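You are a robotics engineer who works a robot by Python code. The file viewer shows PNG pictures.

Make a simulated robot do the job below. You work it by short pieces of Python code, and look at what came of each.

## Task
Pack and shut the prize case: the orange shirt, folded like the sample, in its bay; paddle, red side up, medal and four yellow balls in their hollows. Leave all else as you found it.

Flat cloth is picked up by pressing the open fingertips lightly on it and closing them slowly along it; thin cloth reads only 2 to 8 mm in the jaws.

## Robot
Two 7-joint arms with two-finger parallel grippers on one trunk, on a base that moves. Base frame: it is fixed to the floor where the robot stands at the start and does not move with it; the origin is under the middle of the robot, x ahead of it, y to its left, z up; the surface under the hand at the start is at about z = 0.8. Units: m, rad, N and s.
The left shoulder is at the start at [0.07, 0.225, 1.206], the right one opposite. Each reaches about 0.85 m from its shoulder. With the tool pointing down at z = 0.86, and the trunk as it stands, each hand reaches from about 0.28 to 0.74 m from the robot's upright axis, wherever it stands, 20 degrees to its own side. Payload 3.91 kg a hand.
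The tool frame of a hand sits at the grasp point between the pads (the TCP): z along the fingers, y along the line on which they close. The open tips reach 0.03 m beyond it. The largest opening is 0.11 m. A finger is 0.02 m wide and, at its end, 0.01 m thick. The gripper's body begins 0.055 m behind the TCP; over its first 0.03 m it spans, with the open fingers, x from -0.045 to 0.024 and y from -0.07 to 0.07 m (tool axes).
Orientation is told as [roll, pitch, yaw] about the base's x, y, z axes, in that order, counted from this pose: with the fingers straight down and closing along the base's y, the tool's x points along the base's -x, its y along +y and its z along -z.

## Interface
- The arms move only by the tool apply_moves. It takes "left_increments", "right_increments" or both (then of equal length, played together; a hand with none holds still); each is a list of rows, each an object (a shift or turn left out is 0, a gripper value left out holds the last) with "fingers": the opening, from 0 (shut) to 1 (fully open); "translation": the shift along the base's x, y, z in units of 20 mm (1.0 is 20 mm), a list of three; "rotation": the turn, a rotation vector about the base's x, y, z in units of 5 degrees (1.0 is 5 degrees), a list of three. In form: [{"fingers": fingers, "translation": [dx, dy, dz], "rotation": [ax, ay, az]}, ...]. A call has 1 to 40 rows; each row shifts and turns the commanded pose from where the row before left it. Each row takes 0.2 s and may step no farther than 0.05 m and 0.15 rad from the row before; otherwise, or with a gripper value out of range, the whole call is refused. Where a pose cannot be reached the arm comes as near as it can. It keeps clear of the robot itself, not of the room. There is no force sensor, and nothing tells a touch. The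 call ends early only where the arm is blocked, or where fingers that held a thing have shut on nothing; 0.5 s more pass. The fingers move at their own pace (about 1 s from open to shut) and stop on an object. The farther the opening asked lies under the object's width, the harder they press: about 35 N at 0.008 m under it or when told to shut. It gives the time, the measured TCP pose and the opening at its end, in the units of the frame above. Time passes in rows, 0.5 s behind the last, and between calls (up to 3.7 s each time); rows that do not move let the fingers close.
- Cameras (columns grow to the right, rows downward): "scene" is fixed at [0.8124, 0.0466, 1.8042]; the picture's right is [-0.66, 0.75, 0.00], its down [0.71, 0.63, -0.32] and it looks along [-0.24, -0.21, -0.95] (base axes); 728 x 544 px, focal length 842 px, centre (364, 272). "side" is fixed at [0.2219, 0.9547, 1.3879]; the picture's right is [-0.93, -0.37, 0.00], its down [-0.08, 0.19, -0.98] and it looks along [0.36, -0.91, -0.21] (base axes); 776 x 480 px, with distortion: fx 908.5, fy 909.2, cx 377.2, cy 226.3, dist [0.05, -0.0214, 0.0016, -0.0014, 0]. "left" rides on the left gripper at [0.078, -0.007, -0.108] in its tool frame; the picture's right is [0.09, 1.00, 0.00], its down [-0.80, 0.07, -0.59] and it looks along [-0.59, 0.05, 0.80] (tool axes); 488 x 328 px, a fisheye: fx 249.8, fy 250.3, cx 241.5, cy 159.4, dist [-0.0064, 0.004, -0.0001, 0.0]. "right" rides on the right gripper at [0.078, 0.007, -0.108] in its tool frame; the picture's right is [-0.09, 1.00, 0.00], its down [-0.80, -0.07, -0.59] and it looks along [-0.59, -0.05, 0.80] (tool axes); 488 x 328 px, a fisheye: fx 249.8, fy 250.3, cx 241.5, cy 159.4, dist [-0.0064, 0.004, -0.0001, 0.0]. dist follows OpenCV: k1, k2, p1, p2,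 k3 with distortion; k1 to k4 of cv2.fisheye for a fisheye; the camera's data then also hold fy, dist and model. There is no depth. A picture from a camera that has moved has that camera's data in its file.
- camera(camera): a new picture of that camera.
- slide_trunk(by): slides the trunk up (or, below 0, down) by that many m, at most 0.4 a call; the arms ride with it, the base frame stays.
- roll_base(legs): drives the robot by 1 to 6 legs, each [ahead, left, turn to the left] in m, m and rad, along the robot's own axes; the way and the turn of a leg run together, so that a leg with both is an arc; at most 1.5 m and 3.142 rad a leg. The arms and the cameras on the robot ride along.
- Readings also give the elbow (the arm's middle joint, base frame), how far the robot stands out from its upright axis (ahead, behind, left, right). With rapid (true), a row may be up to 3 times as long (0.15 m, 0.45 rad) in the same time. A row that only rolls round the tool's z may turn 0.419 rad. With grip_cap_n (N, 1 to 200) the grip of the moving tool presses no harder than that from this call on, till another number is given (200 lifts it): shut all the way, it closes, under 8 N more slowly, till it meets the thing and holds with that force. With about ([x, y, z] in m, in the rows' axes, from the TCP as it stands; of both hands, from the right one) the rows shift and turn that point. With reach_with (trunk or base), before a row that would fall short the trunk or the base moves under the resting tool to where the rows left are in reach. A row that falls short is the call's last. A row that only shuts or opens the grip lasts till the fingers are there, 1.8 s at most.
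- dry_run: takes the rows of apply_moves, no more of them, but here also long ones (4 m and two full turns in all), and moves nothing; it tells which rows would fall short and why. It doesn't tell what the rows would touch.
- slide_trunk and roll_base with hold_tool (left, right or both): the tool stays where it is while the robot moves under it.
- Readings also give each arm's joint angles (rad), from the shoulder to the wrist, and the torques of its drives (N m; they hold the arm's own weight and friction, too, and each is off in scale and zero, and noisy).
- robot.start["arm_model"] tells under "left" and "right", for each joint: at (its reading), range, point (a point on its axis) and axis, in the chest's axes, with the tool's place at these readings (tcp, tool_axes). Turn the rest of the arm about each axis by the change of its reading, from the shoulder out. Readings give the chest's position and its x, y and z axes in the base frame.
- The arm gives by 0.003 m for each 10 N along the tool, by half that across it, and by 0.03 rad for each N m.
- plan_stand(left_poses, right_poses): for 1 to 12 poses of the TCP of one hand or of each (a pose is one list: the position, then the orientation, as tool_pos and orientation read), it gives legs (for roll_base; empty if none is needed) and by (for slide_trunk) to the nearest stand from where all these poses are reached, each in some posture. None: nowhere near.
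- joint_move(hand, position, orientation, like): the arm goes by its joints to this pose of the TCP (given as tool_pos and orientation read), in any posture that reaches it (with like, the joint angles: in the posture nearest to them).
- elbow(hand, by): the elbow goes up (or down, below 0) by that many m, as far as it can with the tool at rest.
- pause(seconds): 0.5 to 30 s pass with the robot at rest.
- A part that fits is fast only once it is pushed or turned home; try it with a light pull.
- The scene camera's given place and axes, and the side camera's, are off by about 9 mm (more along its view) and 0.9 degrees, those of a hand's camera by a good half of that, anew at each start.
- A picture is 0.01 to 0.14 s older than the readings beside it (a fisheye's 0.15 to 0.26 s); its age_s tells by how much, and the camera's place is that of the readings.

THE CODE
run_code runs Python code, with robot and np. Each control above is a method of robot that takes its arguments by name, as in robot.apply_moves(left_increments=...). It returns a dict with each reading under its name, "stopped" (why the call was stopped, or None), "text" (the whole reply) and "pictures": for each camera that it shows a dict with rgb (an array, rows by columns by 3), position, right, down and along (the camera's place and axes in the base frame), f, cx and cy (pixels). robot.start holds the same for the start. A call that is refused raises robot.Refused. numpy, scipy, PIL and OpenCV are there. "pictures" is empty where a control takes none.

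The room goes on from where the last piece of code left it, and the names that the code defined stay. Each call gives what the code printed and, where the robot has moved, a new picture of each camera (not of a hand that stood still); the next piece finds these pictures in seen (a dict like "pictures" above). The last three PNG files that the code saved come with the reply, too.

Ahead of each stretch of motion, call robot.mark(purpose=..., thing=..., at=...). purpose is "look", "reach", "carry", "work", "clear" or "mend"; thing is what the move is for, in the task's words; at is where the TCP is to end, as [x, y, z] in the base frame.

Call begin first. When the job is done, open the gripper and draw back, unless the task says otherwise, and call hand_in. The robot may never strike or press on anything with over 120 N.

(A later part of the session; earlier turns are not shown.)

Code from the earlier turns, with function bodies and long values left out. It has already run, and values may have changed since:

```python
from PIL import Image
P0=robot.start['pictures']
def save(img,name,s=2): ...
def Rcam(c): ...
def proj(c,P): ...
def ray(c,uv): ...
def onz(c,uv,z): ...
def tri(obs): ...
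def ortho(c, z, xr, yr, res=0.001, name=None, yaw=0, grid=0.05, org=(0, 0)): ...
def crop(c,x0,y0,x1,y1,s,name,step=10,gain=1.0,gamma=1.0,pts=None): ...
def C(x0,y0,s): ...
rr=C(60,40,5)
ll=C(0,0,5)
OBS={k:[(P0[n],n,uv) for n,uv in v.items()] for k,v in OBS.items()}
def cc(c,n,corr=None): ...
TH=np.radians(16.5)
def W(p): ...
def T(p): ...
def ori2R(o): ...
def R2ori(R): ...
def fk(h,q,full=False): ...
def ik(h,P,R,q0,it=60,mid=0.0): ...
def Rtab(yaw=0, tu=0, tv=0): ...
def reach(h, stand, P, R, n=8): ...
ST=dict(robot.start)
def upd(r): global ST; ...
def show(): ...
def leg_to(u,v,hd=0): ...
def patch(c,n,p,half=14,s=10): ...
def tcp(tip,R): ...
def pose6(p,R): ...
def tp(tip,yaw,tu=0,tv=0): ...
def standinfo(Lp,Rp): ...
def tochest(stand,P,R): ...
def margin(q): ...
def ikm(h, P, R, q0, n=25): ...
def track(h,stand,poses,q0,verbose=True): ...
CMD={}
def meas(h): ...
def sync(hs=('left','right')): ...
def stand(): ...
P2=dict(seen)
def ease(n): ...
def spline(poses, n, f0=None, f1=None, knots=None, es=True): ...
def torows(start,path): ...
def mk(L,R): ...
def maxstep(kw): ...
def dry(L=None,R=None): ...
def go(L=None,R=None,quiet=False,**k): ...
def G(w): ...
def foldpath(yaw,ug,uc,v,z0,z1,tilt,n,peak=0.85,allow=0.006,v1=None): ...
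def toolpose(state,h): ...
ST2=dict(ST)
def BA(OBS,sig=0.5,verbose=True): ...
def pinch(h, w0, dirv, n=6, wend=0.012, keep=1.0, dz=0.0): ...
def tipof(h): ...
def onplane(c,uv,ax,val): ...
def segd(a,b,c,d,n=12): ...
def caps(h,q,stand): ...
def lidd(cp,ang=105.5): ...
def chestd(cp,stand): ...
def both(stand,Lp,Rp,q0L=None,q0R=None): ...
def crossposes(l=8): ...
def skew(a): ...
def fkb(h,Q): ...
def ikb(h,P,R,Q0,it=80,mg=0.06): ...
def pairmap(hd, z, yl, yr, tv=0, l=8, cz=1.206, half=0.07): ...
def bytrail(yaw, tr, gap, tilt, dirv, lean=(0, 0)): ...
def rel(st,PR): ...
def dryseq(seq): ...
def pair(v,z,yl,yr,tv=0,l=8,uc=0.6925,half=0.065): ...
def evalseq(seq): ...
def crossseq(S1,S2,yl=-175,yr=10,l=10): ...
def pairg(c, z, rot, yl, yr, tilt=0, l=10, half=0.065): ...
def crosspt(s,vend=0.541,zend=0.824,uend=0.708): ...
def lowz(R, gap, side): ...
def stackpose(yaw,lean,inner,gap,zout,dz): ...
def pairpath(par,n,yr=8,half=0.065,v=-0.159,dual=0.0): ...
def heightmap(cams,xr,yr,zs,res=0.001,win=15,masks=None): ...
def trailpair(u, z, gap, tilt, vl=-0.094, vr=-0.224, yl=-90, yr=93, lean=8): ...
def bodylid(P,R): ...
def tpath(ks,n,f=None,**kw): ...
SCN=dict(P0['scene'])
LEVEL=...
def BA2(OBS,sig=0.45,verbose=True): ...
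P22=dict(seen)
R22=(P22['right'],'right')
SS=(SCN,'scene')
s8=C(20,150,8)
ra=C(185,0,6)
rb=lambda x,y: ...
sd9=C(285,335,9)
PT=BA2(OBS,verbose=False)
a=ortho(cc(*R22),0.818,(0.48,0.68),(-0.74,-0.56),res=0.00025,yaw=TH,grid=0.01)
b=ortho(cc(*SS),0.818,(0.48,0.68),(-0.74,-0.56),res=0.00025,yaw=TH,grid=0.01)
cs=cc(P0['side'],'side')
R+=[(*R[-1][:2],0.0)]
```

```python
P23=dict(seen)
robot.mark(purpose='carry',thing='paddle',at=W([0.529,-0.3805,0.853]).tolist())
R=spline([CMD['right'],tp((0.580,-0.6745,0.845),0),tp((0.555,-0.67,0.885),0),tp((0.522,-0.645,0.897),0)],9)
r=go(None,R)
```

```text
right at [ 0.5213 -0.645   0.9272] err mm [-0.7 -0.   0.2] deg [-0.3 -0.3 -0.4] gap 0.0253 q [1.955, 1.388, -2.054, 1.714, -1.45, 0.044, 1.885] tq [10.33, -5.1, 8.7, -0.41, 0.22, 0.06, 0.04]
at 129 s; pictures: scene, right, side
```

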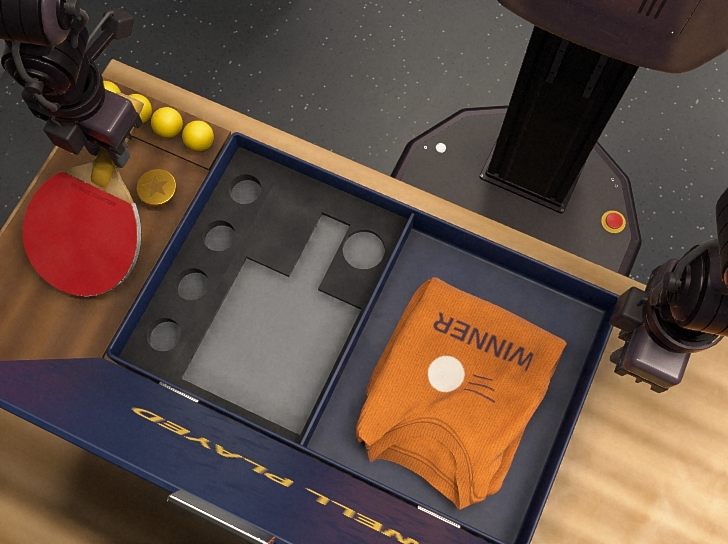

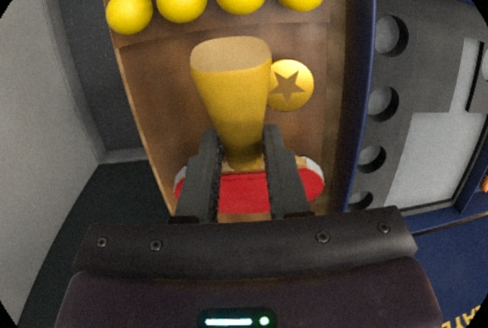

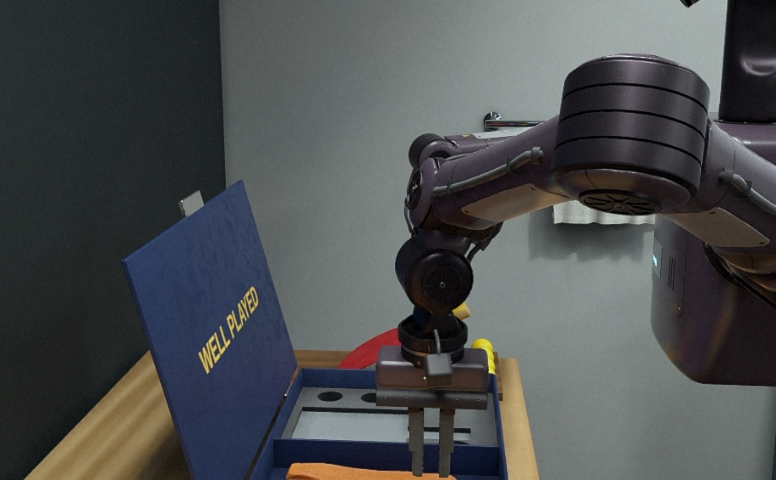

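```python
P24=dict(seen)
crop(P24['right'],160,20,340,230,5,'b.png',step=10)
R=spline([CMD['right'],tp((0.535,-0.645,0.925),0),tp((0.548,-0.645,0.955),0)],7)
r=go(None,R)
```

```text
right at [ 0.5475 -0.6455  0.9848] err mm [-0.5 -0.5 -0.2] deg [-0.2 -0.1 -0.3] gap 0.0253 q [2.32, 1.236, -2.37, 1.637, -1.473, 0.213, 1.89] tq [11.78, -9.04, 8.55, -2.13, 0.0, -0.02, 0.07]
at 131 s; pictures: scene, right, side, b.png
```

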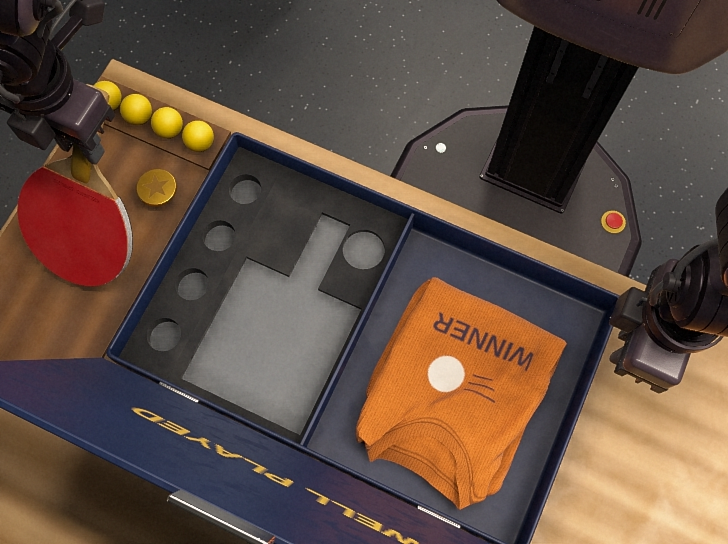

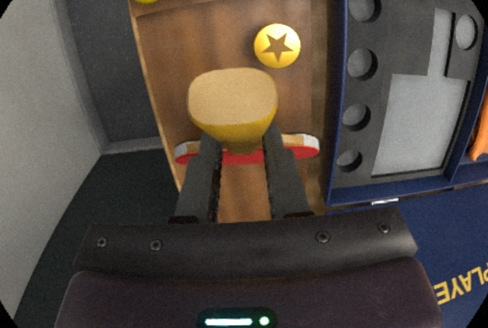

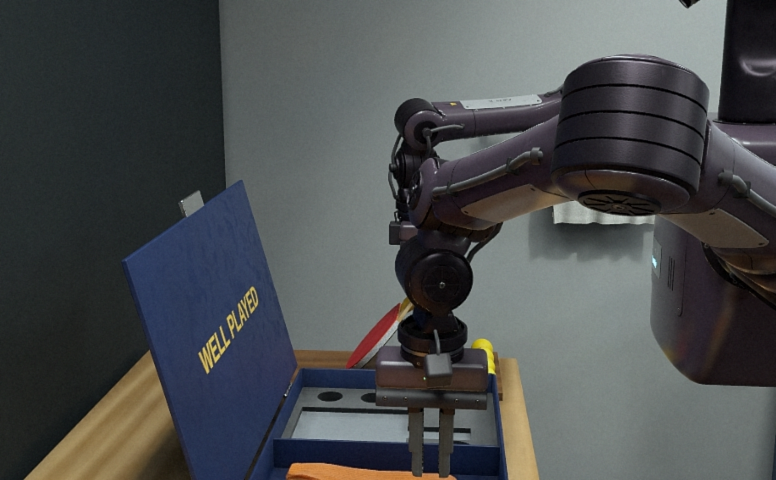

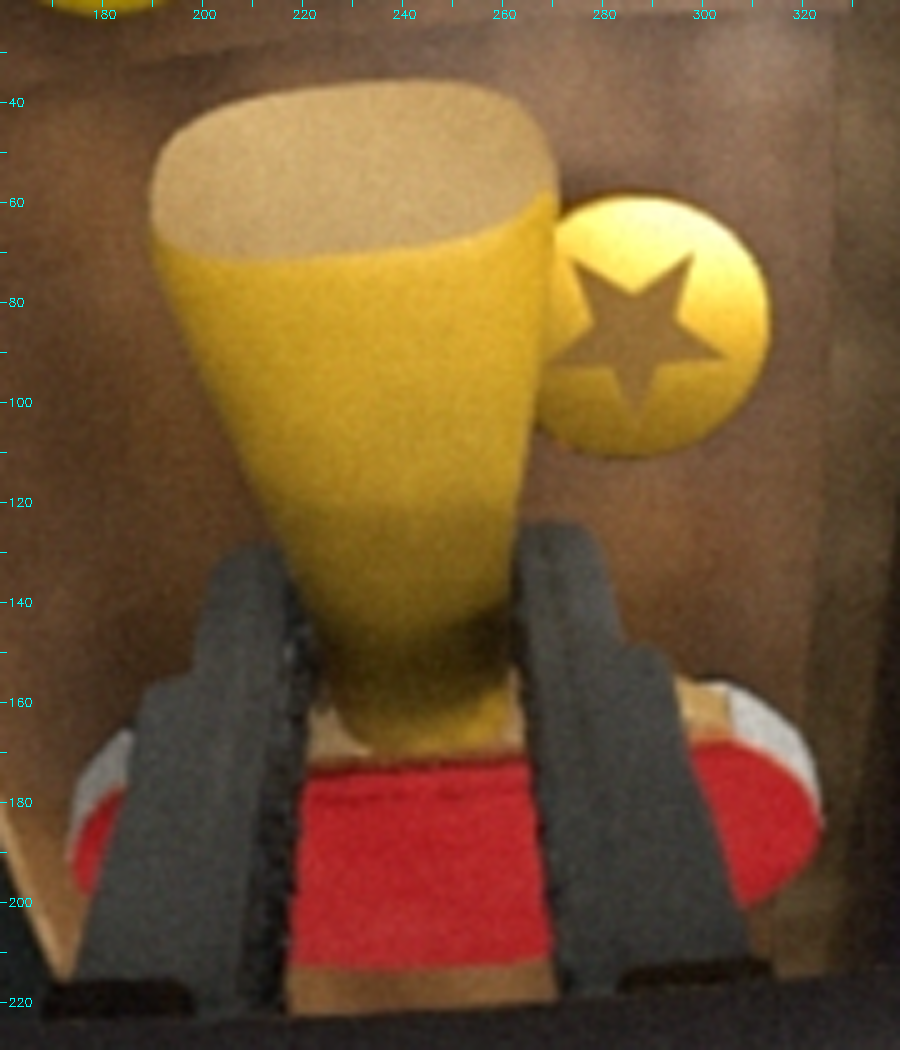

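```python
P25=dict(seen); ST25=dict(ST)
crop(P25['right'],160,50,340,230,5,'b.png',step=10)
def intool(c,uv):
    # ray in the tool frame of the right hand (fixed camera geometry)
    p,R=toolpose(ST2,'right'); c0=cc(P2['right'],'right'); return R.T@(c0['position']-p),R.T@ray(c0,uv)
def endpos(uvl,uvr,w):
    o,a=intool(None,uvl); _,b=intool(None,uvr); d=w/abs(a[1]-b[1]); return o+d*(a+b)/2
for nm,l_,r_ in (('grasp',(195.5,37),(263.5,32)),('27deg',(189.3,58),(271,52)),('50deg',(187.5,100),(278,93))):
    e=endpos(l_,r_,0.0335); print(nm,np.round(e,4),'from pivot',np.round(np.hypot(e[0],e[2]-0.025),4),np.round(np.degrees(np.arctan2(0.025-e[2],e[0])),1))
```

```text
grasp [ 0.066  -0.0002  0.0223] from pivot 0.0661 2.4
27deg [ 0.0605  0.0004 -0.0019] from pivot 0.0662 23.9
50deg [ 0.0483  0.0007 -0.0182] from pivot 0.0648 41.8
at 131 s; pictures: b.png
```

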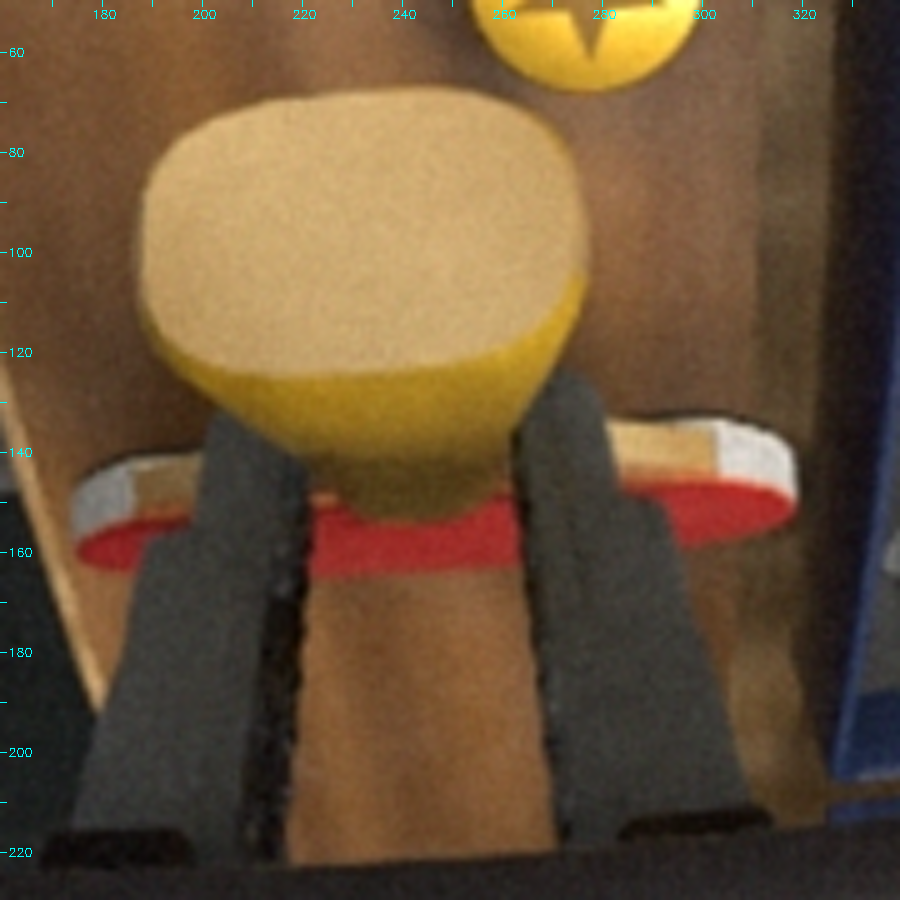

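```python
R1=spline([CMD['right'],tp((0.568,-0.642,1.0),0),tp((0.58,-0.63,1.05),0),tp((0.582,-0.60,1.065),0)],10)
R2=spline([R1[-1][:2],tp((0.585,-0.48,1.065),0),tp((0.585,-0.3805,1.055),0)],12)
d=dry(None,R1+R2)
if 'every row' in d['text']: r=go(None,R1)
```

```text
right hand would fall short: row 7 (row 7: joint 3, 5 at its end (1 is at the shoulder); short by 0.015 m and 0.0 rad; another posture of the arm reaches the last pose; with reach_with the robot looks for a place from which the rows are in reach)
at 131 s; pictures: scene, side
```

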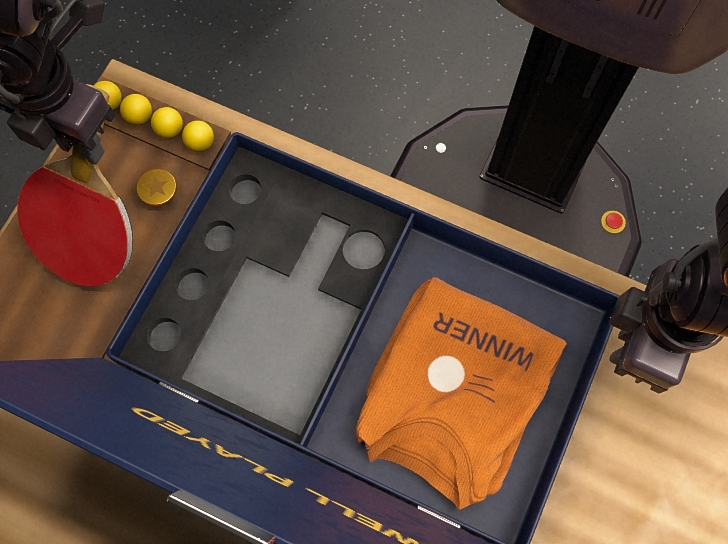

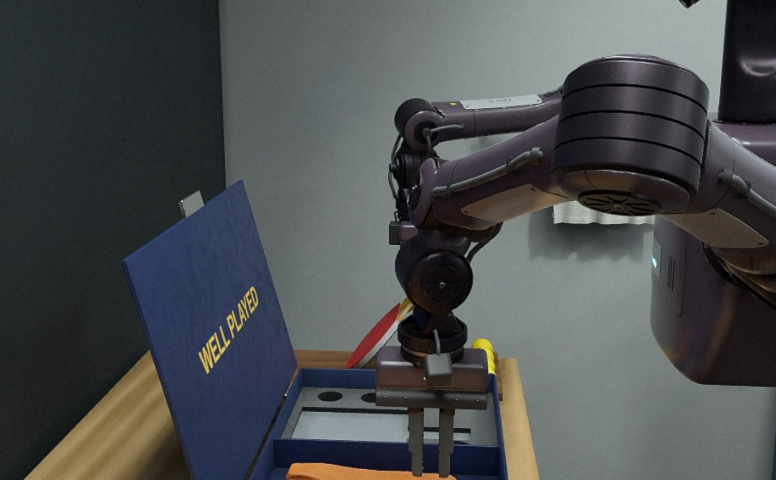

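```python
r=upd(robot.slide_trunk(by=0.10)); show(); sync()
```

```text
left T pos [ 0.5012 -0.0191  1.074 ] ori [  0.   -3.9 -89.8] gap 0.016 q [2.19, 0.798, -2.176, 2.173, -1.15, 0.281, 1.319] elb [0.36 0.24 1.43]
right T pos [ 0.548  -0.6456  1.0836] ori [-0.2 -0.  -0.3] gap 0.0253 q [2.32, 1.236, -2.377, 1.639, -1.468, 0.213, 1.89] elb [ 0.26 -0.69  1.37]
base [ 0.1007 -0.1857] -0.46 chest z 1.3071 t 132.6
at 133 s; pictures: scene, right, left, side
```

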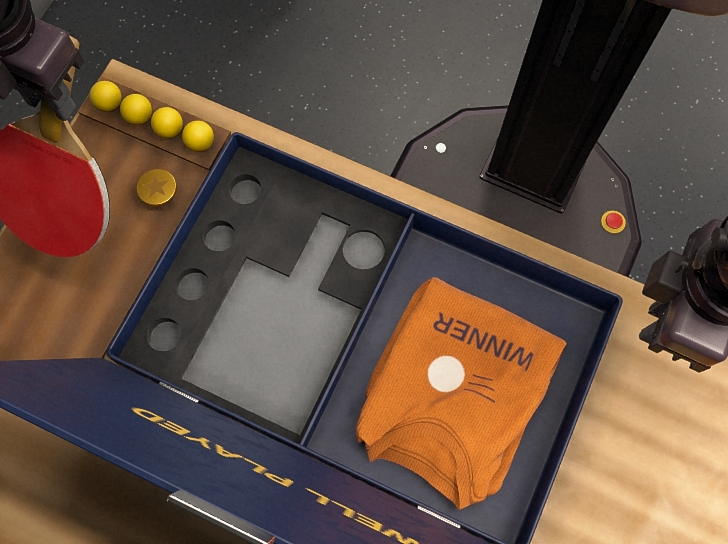

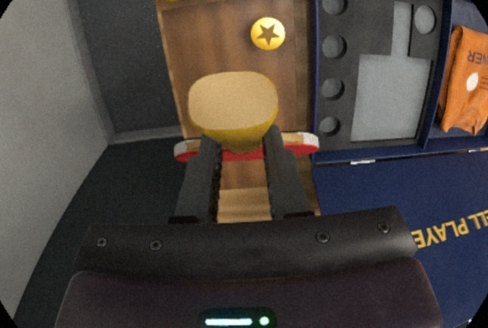

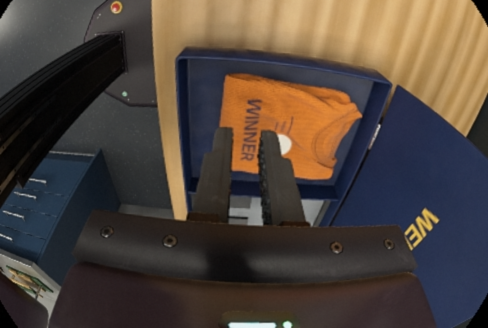

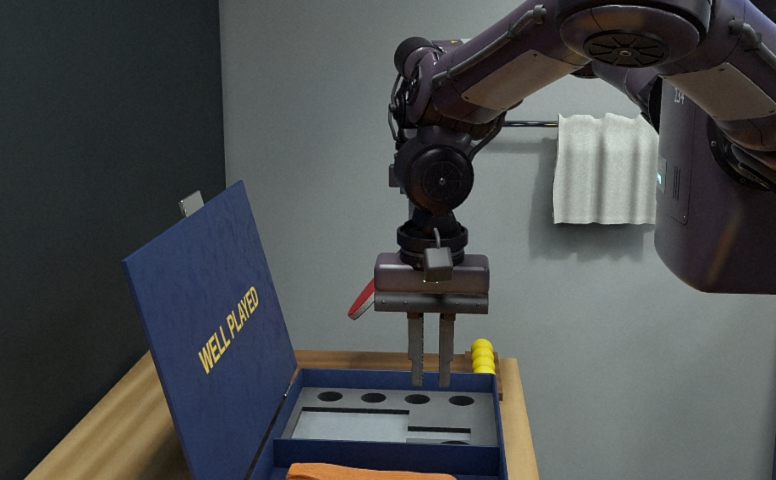

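```python
P26=dict(seen); cs=cc(P26['side'],'side')
print([onplane(cs,uv,1,-0.645) for uv in ((348.5,314),(353,319.5))])
R=spline([CMD['right'],tp((0.56,-0.55,1.05),0),tp((0.578,-0.42,1.035),0),tp((0.584,-0.384,1.005),0),tp((0.585,-0.3805,0.972),0)],18)
print(maxstep(mk(None,R)))
d=dry(None,R+[(*tp((0.55,-0.3805,0.9),0),None),(*tp((0.529,-0.3805,0.822),0),None)])
if 'every row' in d['text']: r=go(None,R)
```

```text
[array([ 0.663, -0.645,  0.913]), array([ 0.655, -0.645,  0.903])]
{'right_increments': (np.float64(0.022), np.float64(0.001), 18)}
every row is in reach
right at [ 0.5844 -0.3794  1.0037] err mm [-0.6  1.1  1.7] deg [-0.1 -0.3  0.2] gap 0.0253 q [1.918, 0.653, -2.164, 1.778, -1.145, 0.183, 2.649] tq [16.46, -1.22, 7.83, -2.13, 0.12, -0.06, 0.04]
at 137 s; pictures: scene, right, side
```

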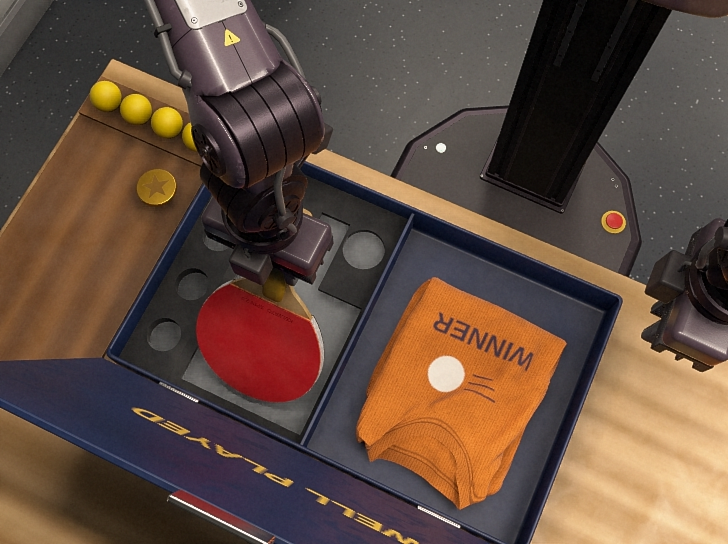

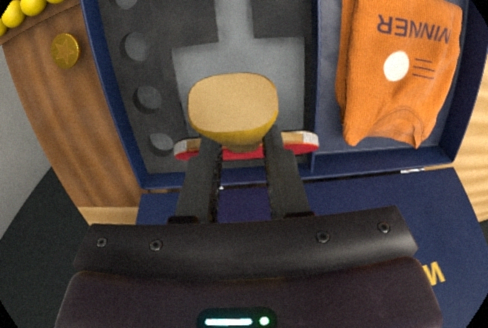

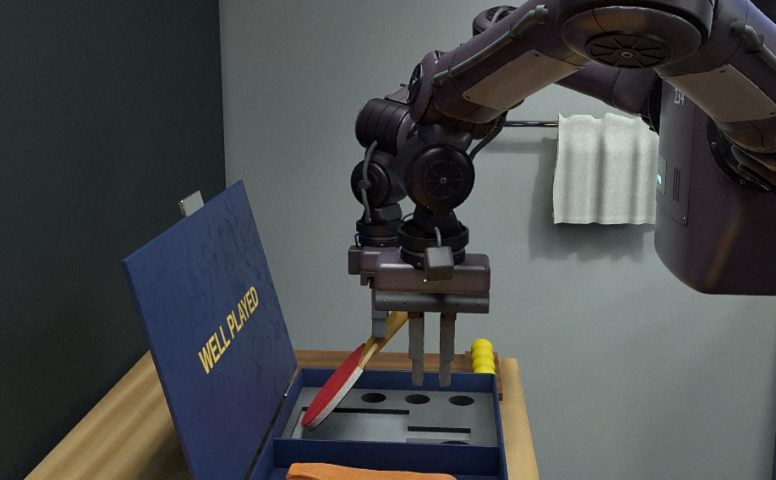

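```python
P27=dict(seen); cs=cc(P27['side'],'side')
crop(P27['side'],290,295,420,440,8,'a.png',step=10,gamma=0.8)
for uv in ((301,423),(309,430),(372,336),(387,336),(402,312),(408,320)): print(uv,onplane(cs,uv,1,-0.3795))
ortho(cc(P27['scene'],'scene'),0.83,(0.52,0.74),(-0.48,-0.28),res=0.0003,yaw=TH,grid=0.02,name='b.png');
```

```text
(301, 423) [ 0.702 -0.379  0.83 ]
(309, 430) [ 0.69  -0.38   0.819]
(372, 336) [ 0.597 -0.38   0.966]
(387, 336) [ 0.575 -0.38   0.967]
(402, 312) [ 0.554 -0.38   1.003]
(408, 320) [ 0.545 -0.38   0.992]
at 137 s; pictures: a.png, b.png
```

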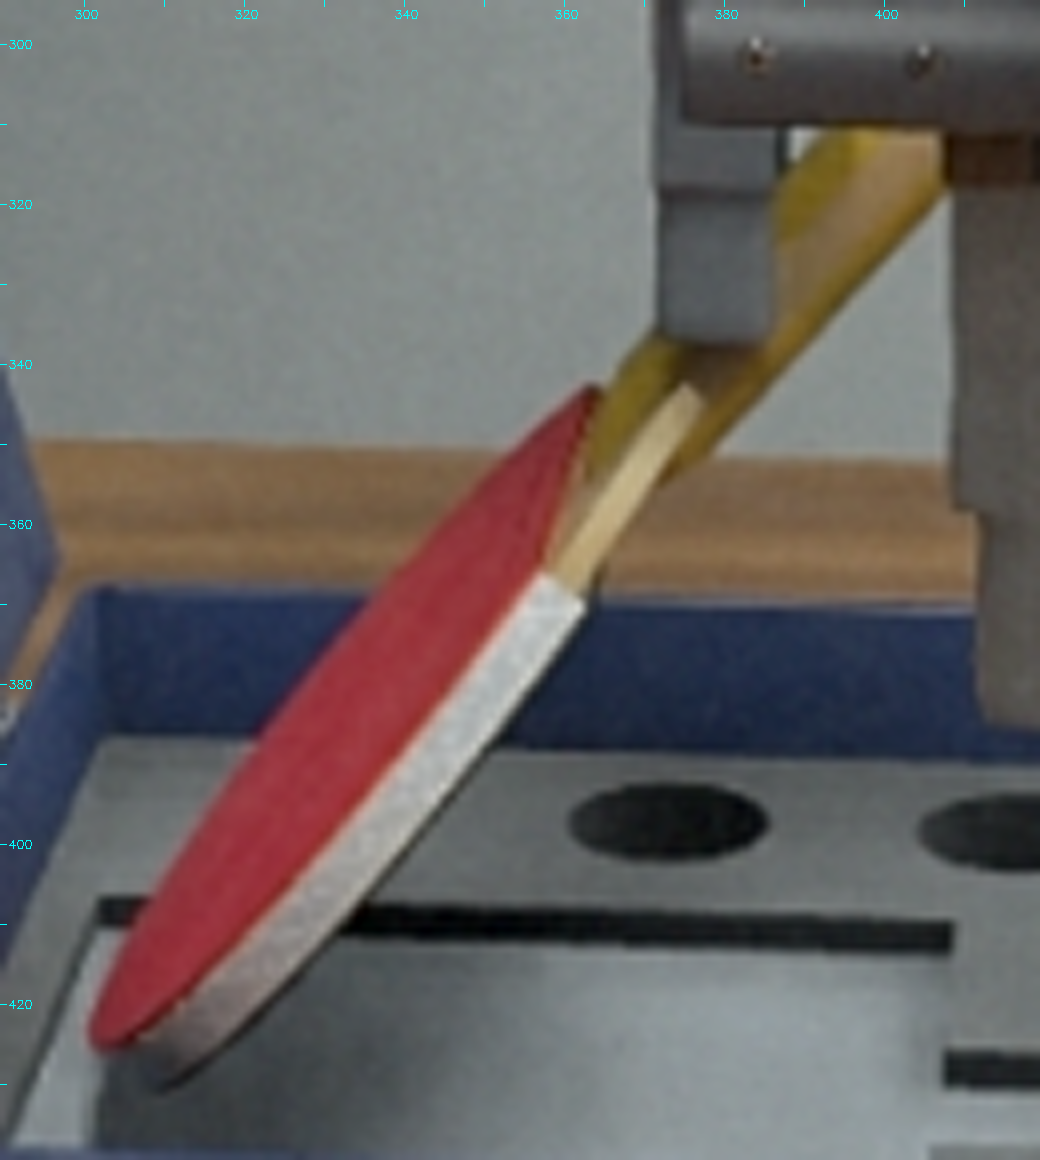

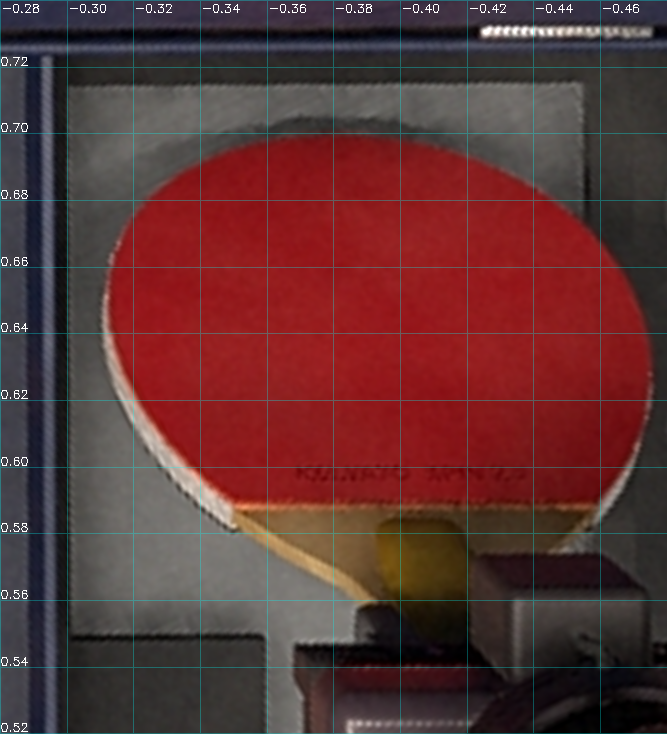

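```python
sync(['right'])
def arcpose(phi,uB,v=-0.3803):
    a=np.radians(phi); pu=uB-0.193*np.cos(a)+0.006*np.sin(a); pz=0.814+0.193*np.sin(a)+0.006*np.cos(a)
    return tp((pu+0.009,v,pz-0.007),0)
e=ease(15)
R=[(*tp((0.5845,-0.380,0.968),0),None)]+[(*arcpose(51.5-(51.5-9)*s,0.692+0.014*s),None) for s in e]
print(np.round([x[0] for x in R[:3]+R[-1:]],4),maxstep(mk(None,R)))
r=go(None,R)
```

```text
[[ 0.5845 -0.38    0.998 ]
 [ 0.5816 -0.3803  0.9883]
 [ 0.5767 -0.3803  0.9836]
 [ 0.5253 -0.3803  0.8731]] {'right_increments': (np.float64(0.011), np.float64(0.006), 16)}
right at [ 0.5252 -0.3814  0.8728] err mm [-0.1 -1.1 -0.3] deg [0.2 0.1 0.2] gap 0.0253 q [1.532, 0.721, -2.096, 1.787, -1.031, -0.143, 2.597] tq [14.22, -0.87, 7.17, 0.45, -0.13, 0.25, 0.06]
at 141 s; pictures: scene, right, side
```

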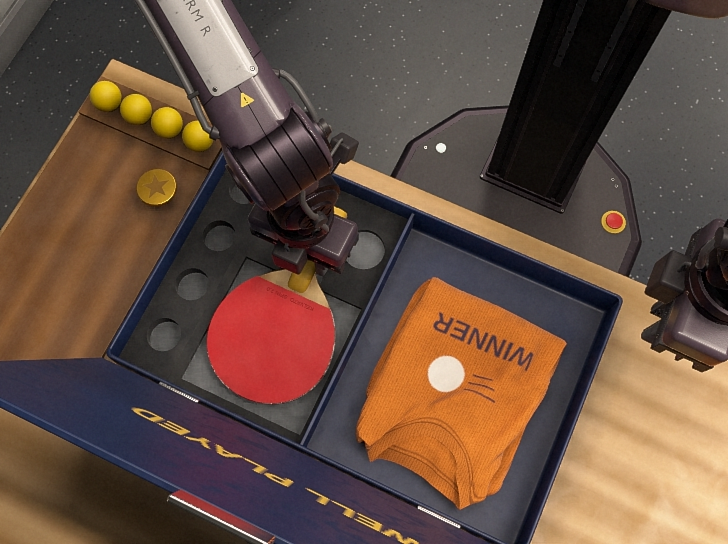

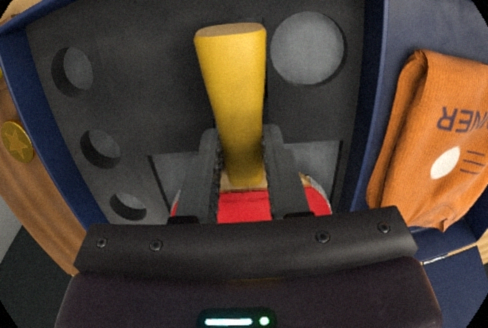

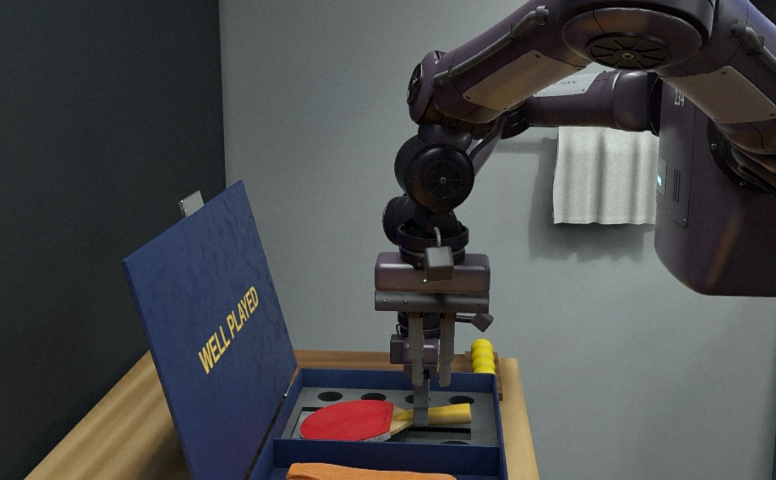

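```python
P28={n:robot.camera(camera=n)['pictures'][n] for n in ['scene','side','right','left']}
show()
```

```text
left T pos [ 0.5005 -0.0177  1.0749] ori [  0.1  -4.  -89.8] gap 0.016 q [2.197, 0.801, -2.173, 2.176, -1.155, 0.288, 1.321] elb [0.36 0.24 1.42]
right T pos [ 0.5252 -0.3814  0.8728] ori [0.2 0.1 0.2] gap 0.0253 q [1.532, 0.721, -2.096, 1.787, -1.031, -0.143, 2.597] elb [ 0.4  -0.6   1.29]
base [ 0.1007 -0.1857] -0.46 chest z 1.3048 t 140.7
at 141 s; pictures: none, as the robot has not moved
```

```python
ortho(cc(P28['scene'],'scene'),0.822,(0.40,0.76),(-0.56,-0.26),res=0.0004,yaw=TH,name='a.png')
crop(P28['right'],0,0,488,328,2.4,'b.png',step=20)
crop(P28['left'],0,0,488,328,2.4,'c.png',step=20)
```

```text
at 141 s; pictures: a.png, b.png, c.png
```

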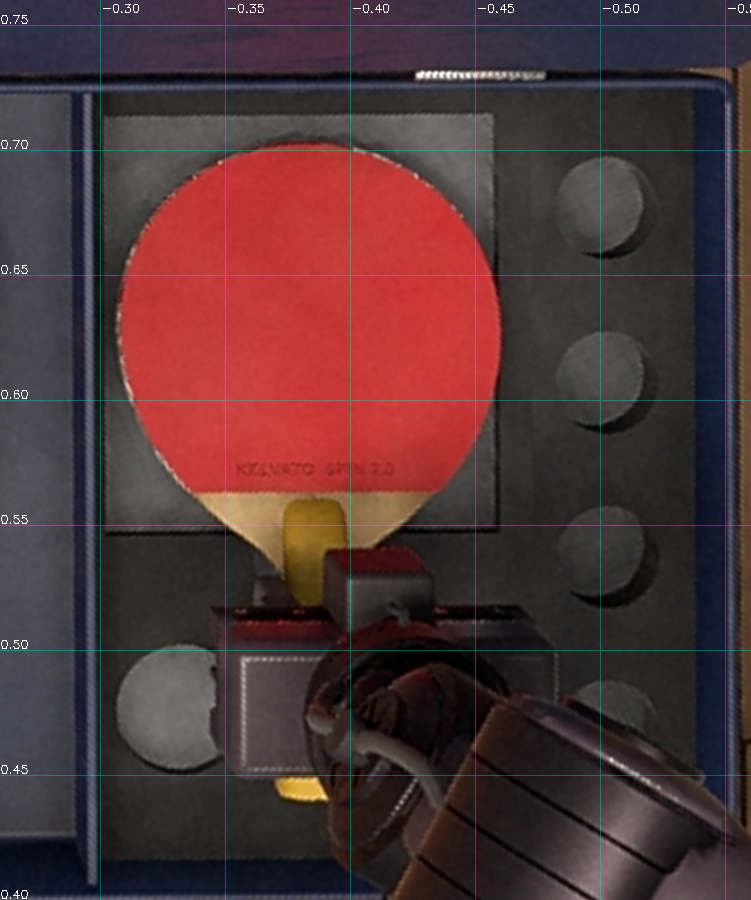

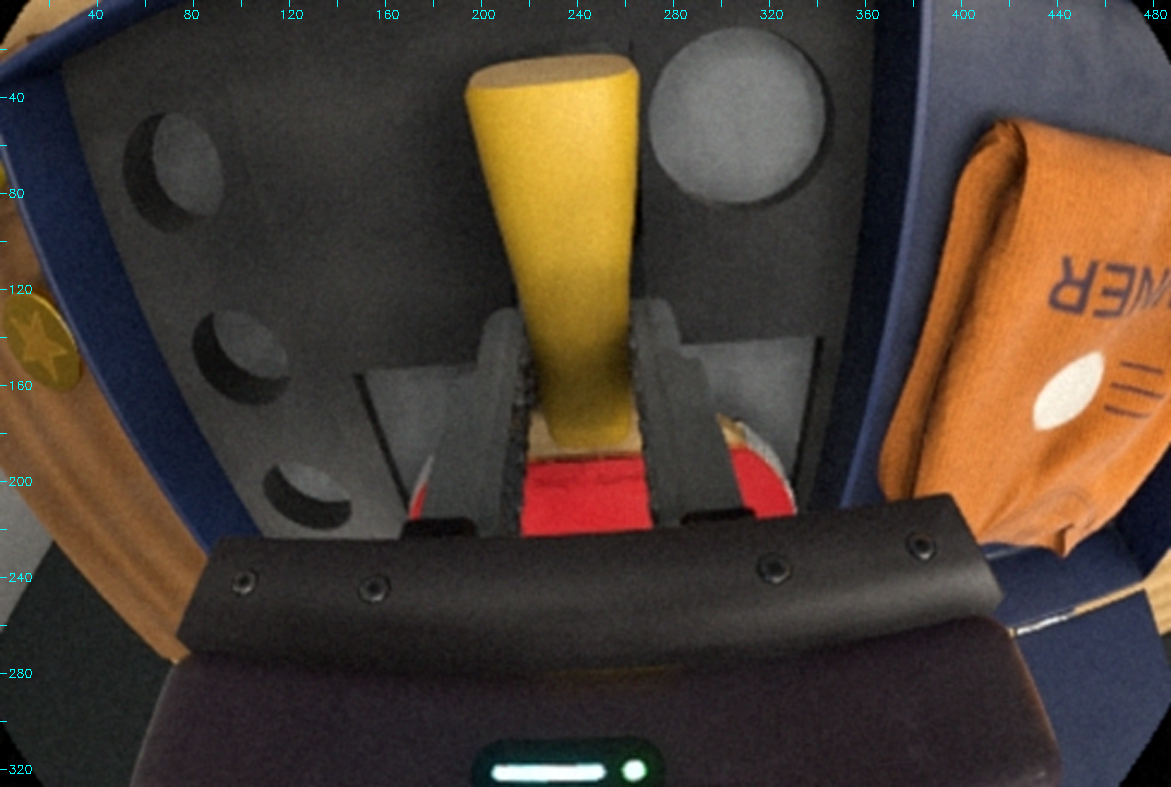

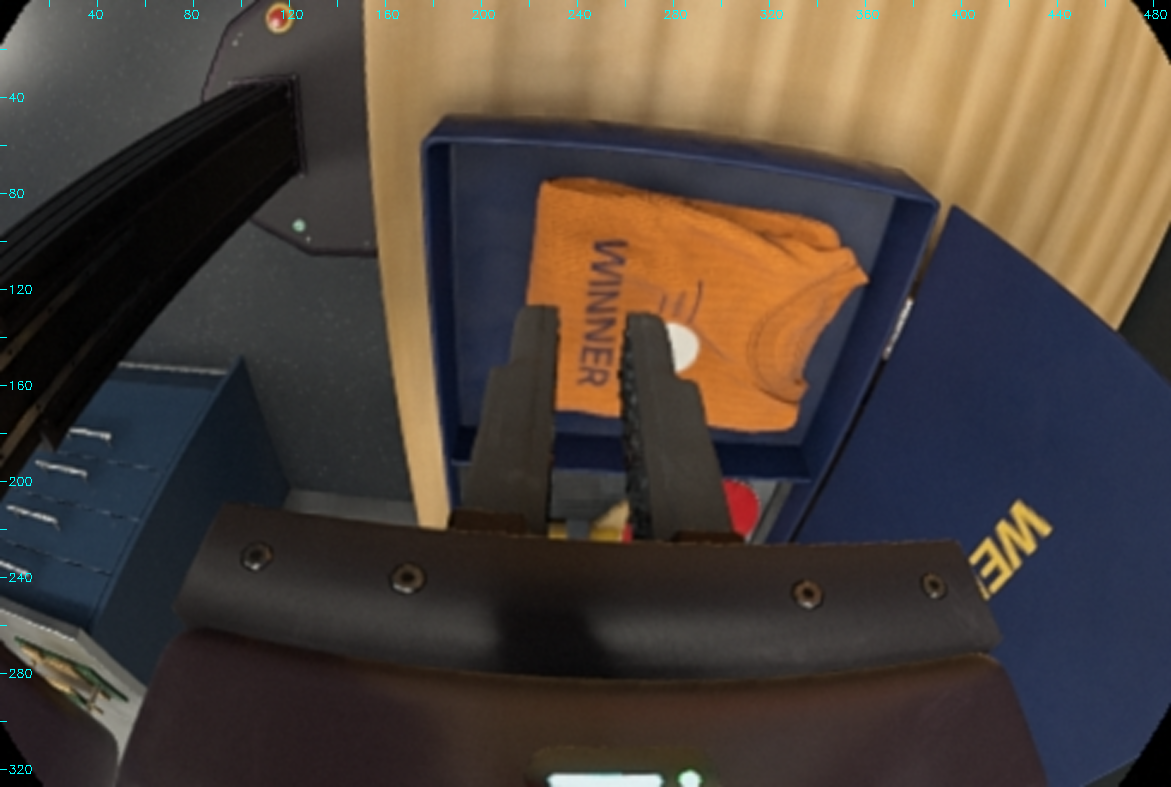

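```python
cs=cc(P28['scene'],'scene'); cr=cc(P28['right'],'right')
print('scene pos',T(cs['position']))
crop(P28['right'],170,0,300,130,7,'a.png',gamma=0.6)
uv=proj(cs,W([0.445,-0.38,0.822])); print(uv)
x,y=int(uv[0]),int(uv[1])
crop(P28['scene'],x-40,y-40,x+40,y+40,11,'b.png',gamma=0.7)
uv=proj(cs,W([0.70,-0.38,0.822])); print(uv)
x,y=int(uv[0]),int(uv[1])
crop(P28['scene'],x-90,y-90,x+60,y+60,6,'c.png',gamma=0.7)
```

```text
scene pos [ 0.79542638 -0.18158114  1.80352573]
[339.78787761 212.47222695]
[244.6109226  394.91466357]
at 141 s; pictures: a.png, b.png, c.png
```

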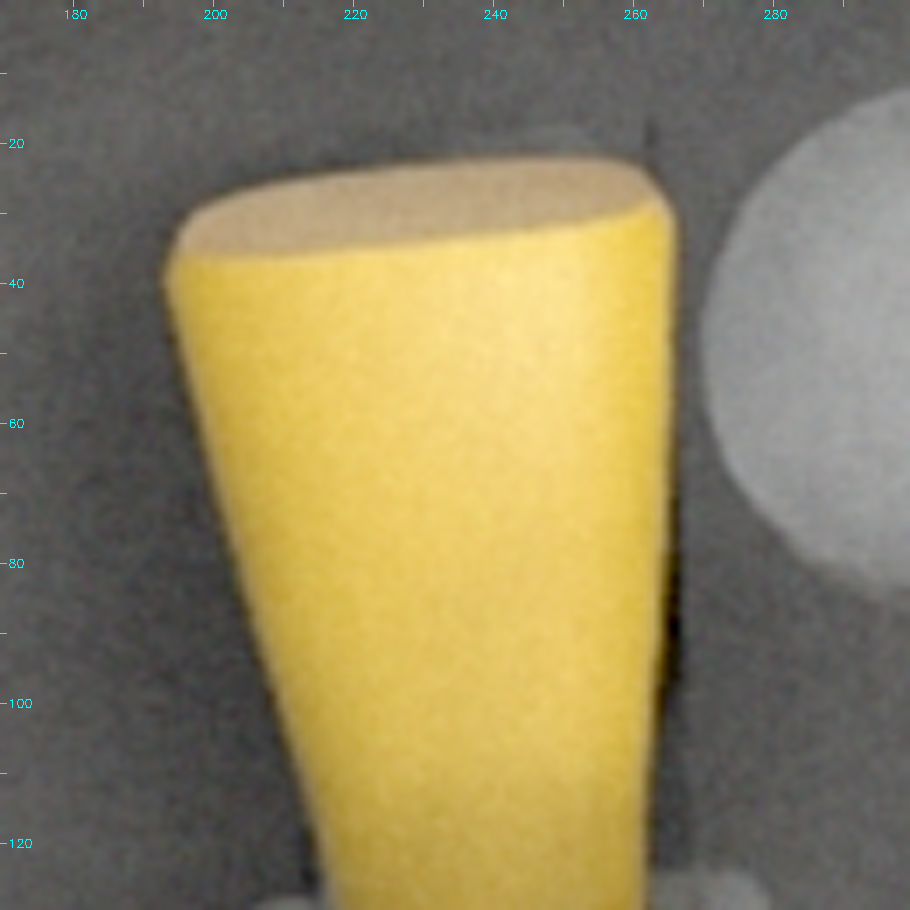

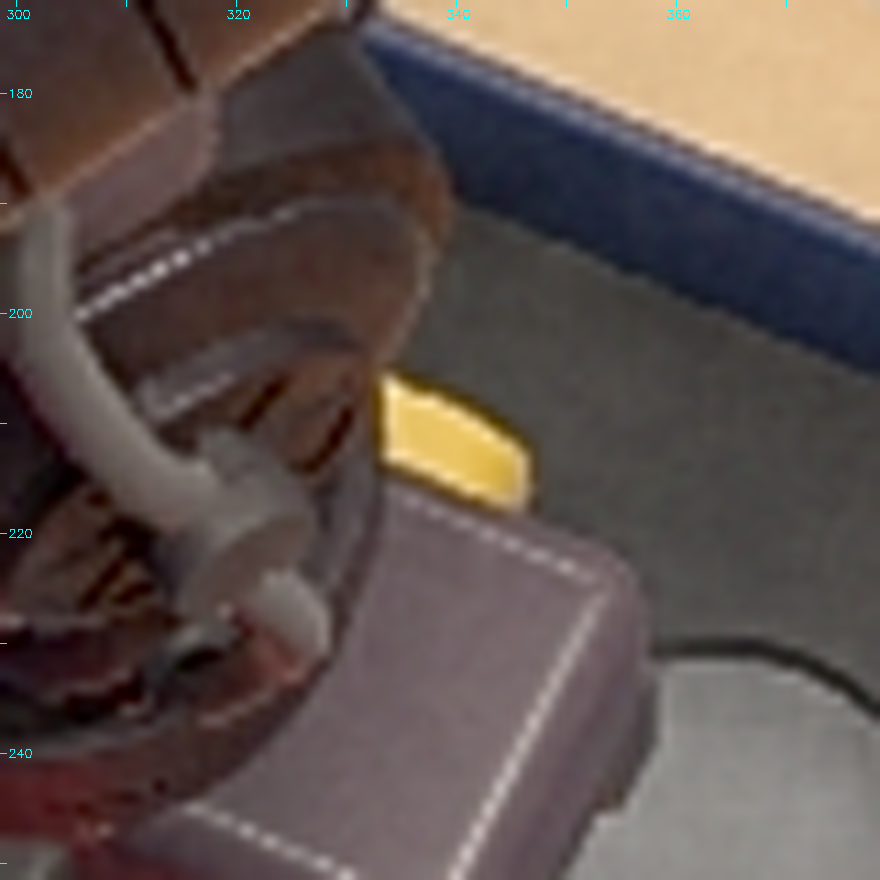

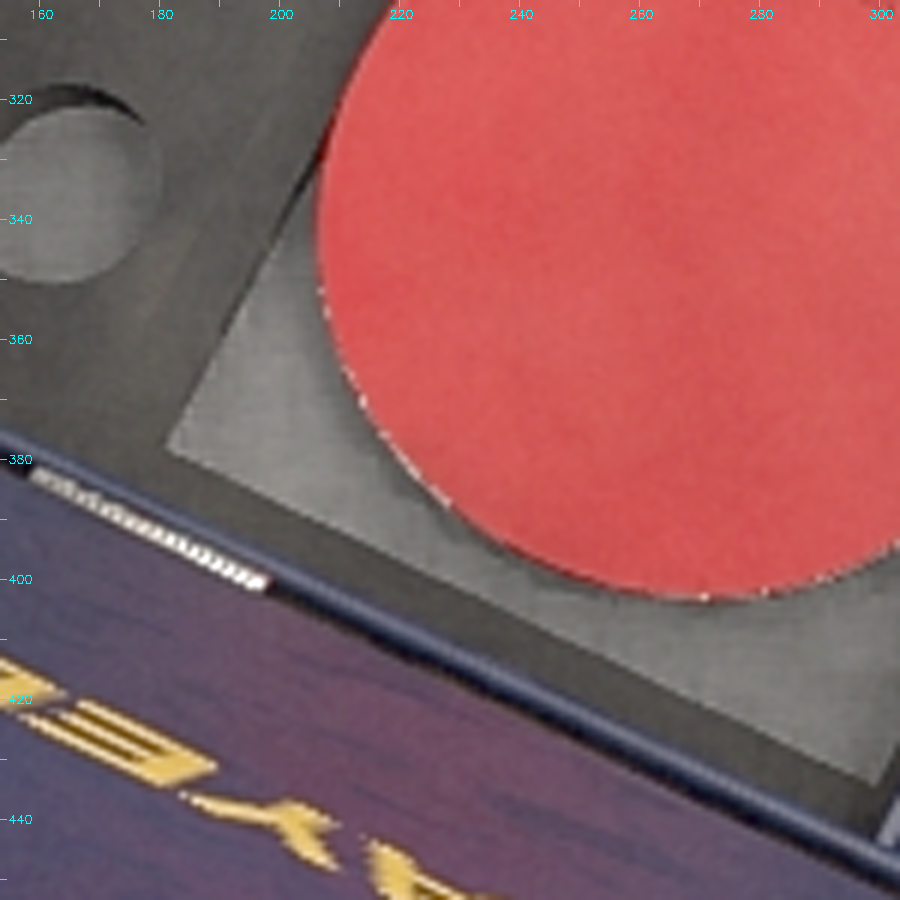

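```python
for z in (0.865,0.87,0.875):
    print(z,'top mid',np.round(onplane(cr,(229,34),2,z),4),' scene',np.round(onplane(cs,(338,207.5),2,z),4))
for z in (0.845,0.85,0.855):
    print(z,'bot mid',np.round(onplane(cr,(229,23),2,z),4))
for z in (0.855,0.86,0.865):
    print(z,np.round(onplane(cr,(193,38),2,z),4),np.round(onplane(cr,(266,31),2,z),4))
print('slot corner',np.round(onplane(cr,(262,17),2,0.8215),4), np.round(onplane(cr,(250,17.5),2,0.8215),4), np.round(onplane(cr,(267,90),2,0.8215),4))
print('hollow corners',np.round(onplane(cr,(146,155),2,0.8215),4),np.round(onplane(cr,(342,139),2,0.8215),4))
```

```text
0.865 top mid [ 0.457 -0.381  0.865]  scene [ 0.455 -0.376  0.865]
0.87 top mid [ 0.456 -0.381  0.87 ]  scene [ 0.457 -0.375  0.87 ]
0.875 top mid [ 0.456 -0.38   0.875]  scene [ 0.459 -0.374  0.875]
0.845 bot mid [ 0.454 -0.381  0.845]
0.85 bot mid [ 0.453 -0.381  0.85 ]
0.855 bot mid [ 0.453 -0.381  0.855]
0.855 [ 0.458 -0.399  0.855] [ 0.458 -0.364  0.855]
0.86 [ 0.458 -0.398  0.86 ] [ 0.458 -0.364  0.86 ]
0.865 [ 0.457 -0.397  0.865] [ 0.457 -0.365  0.865]
slot corner [ 0.453 -0.363  0.822] [ 0.453 -0.37   0.822] [ 0.502 -0.362  0.822]
hollow corners [ 0.545 -0.459  0.822] [ 0.544 -0.304  0.822]
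at 141 s; pictures: none, as the robot has not moved
```

```python
robot.mark(purpose='carry',thing='paddle',at=W([0.529,-0.380,0.8526]).tolist())
R=spline([CMD['right'],tp((0.5285,-0.3801,0.834),0),tp((0.529,-0.3800,0.8226),0)],6)
r=go(None,R)
print(r['stopped'],tipof('right'))
```

```text
right at [ 0.5287 -0.3807  0.8531] err mm [-0.3 -0.7  0.5] deg [-0.   0.1  0.1] gap 0.0253 q [1.485, 0.693, -2.101, 1.728, -0.998, -0.154, 2.573] tq [14.0, -0.81, 6.47, -0.03, 0.15, 0.27, 0.11]
None [ 0.529  -0.38    0.8226]
at 142 s; pictures: scene, right, side
```

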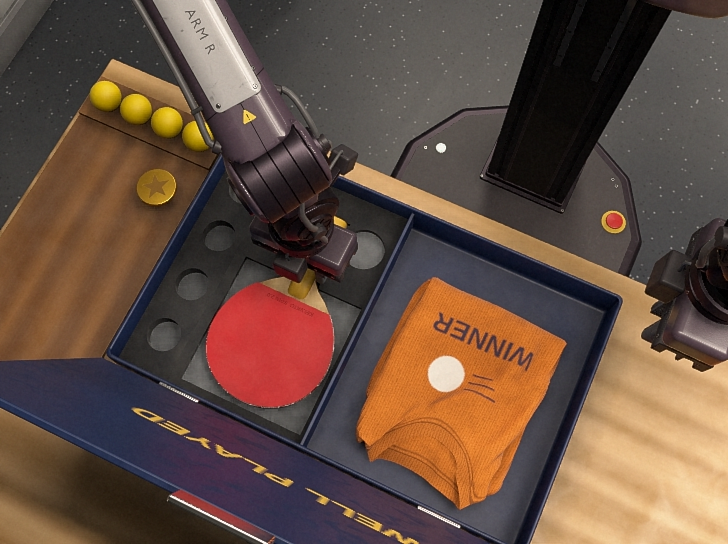

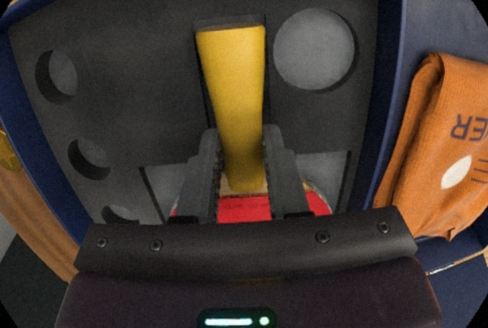

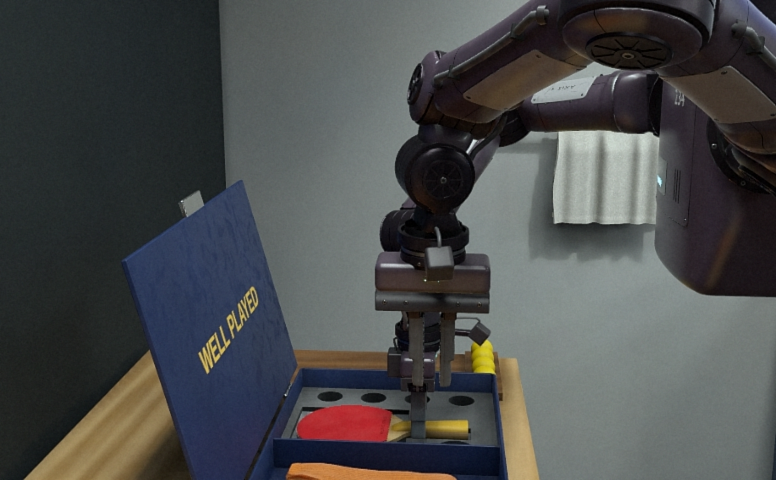

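```python
P29=dict(seen)
ortho(cc(P29['scene'],'scene'),0.822,(0.40,0.76),(-0.66,-0.26),res=0.0004,yaw=TH,name='a.png')
crop(P29['right'],130,0,370,240,4,'b.png',gamma=0.6)
cs=cc(SCN,'scene') if isinstance(SCN,dict) else None
uv=proj(cc(P29['scene'],'scene'),W([0.5145,-0.604,0.82])); x,y=int(uv[0]),int(uv[1])
crop(SCN,x-35,y-35,x+35,y+35,12,'c.png',gamma=0.8)
hov=tp((0.5145,-0.604,0.875),90)
Rp=spline([CMD['right'],tp((0.529,-0.383,0.865),0),tp((0.525,-0.45,0.90),30),tp((0.517,-0.57,0.90),80),hov],16,f1=G(0.075))+spline([hov,tp((0.5145,-0.604,0.812),90)],5)
d=dry(None,Rp); print(d['text'][:600], maxstep(mk(None,Rp)))
```

```text
every row is in reach
every row is in reach {'right_increments': (np.float64(0.029), np.float64(0.135), 21)}
at 142 s; pictures: scene, side, a.png, b.png, c.png
```

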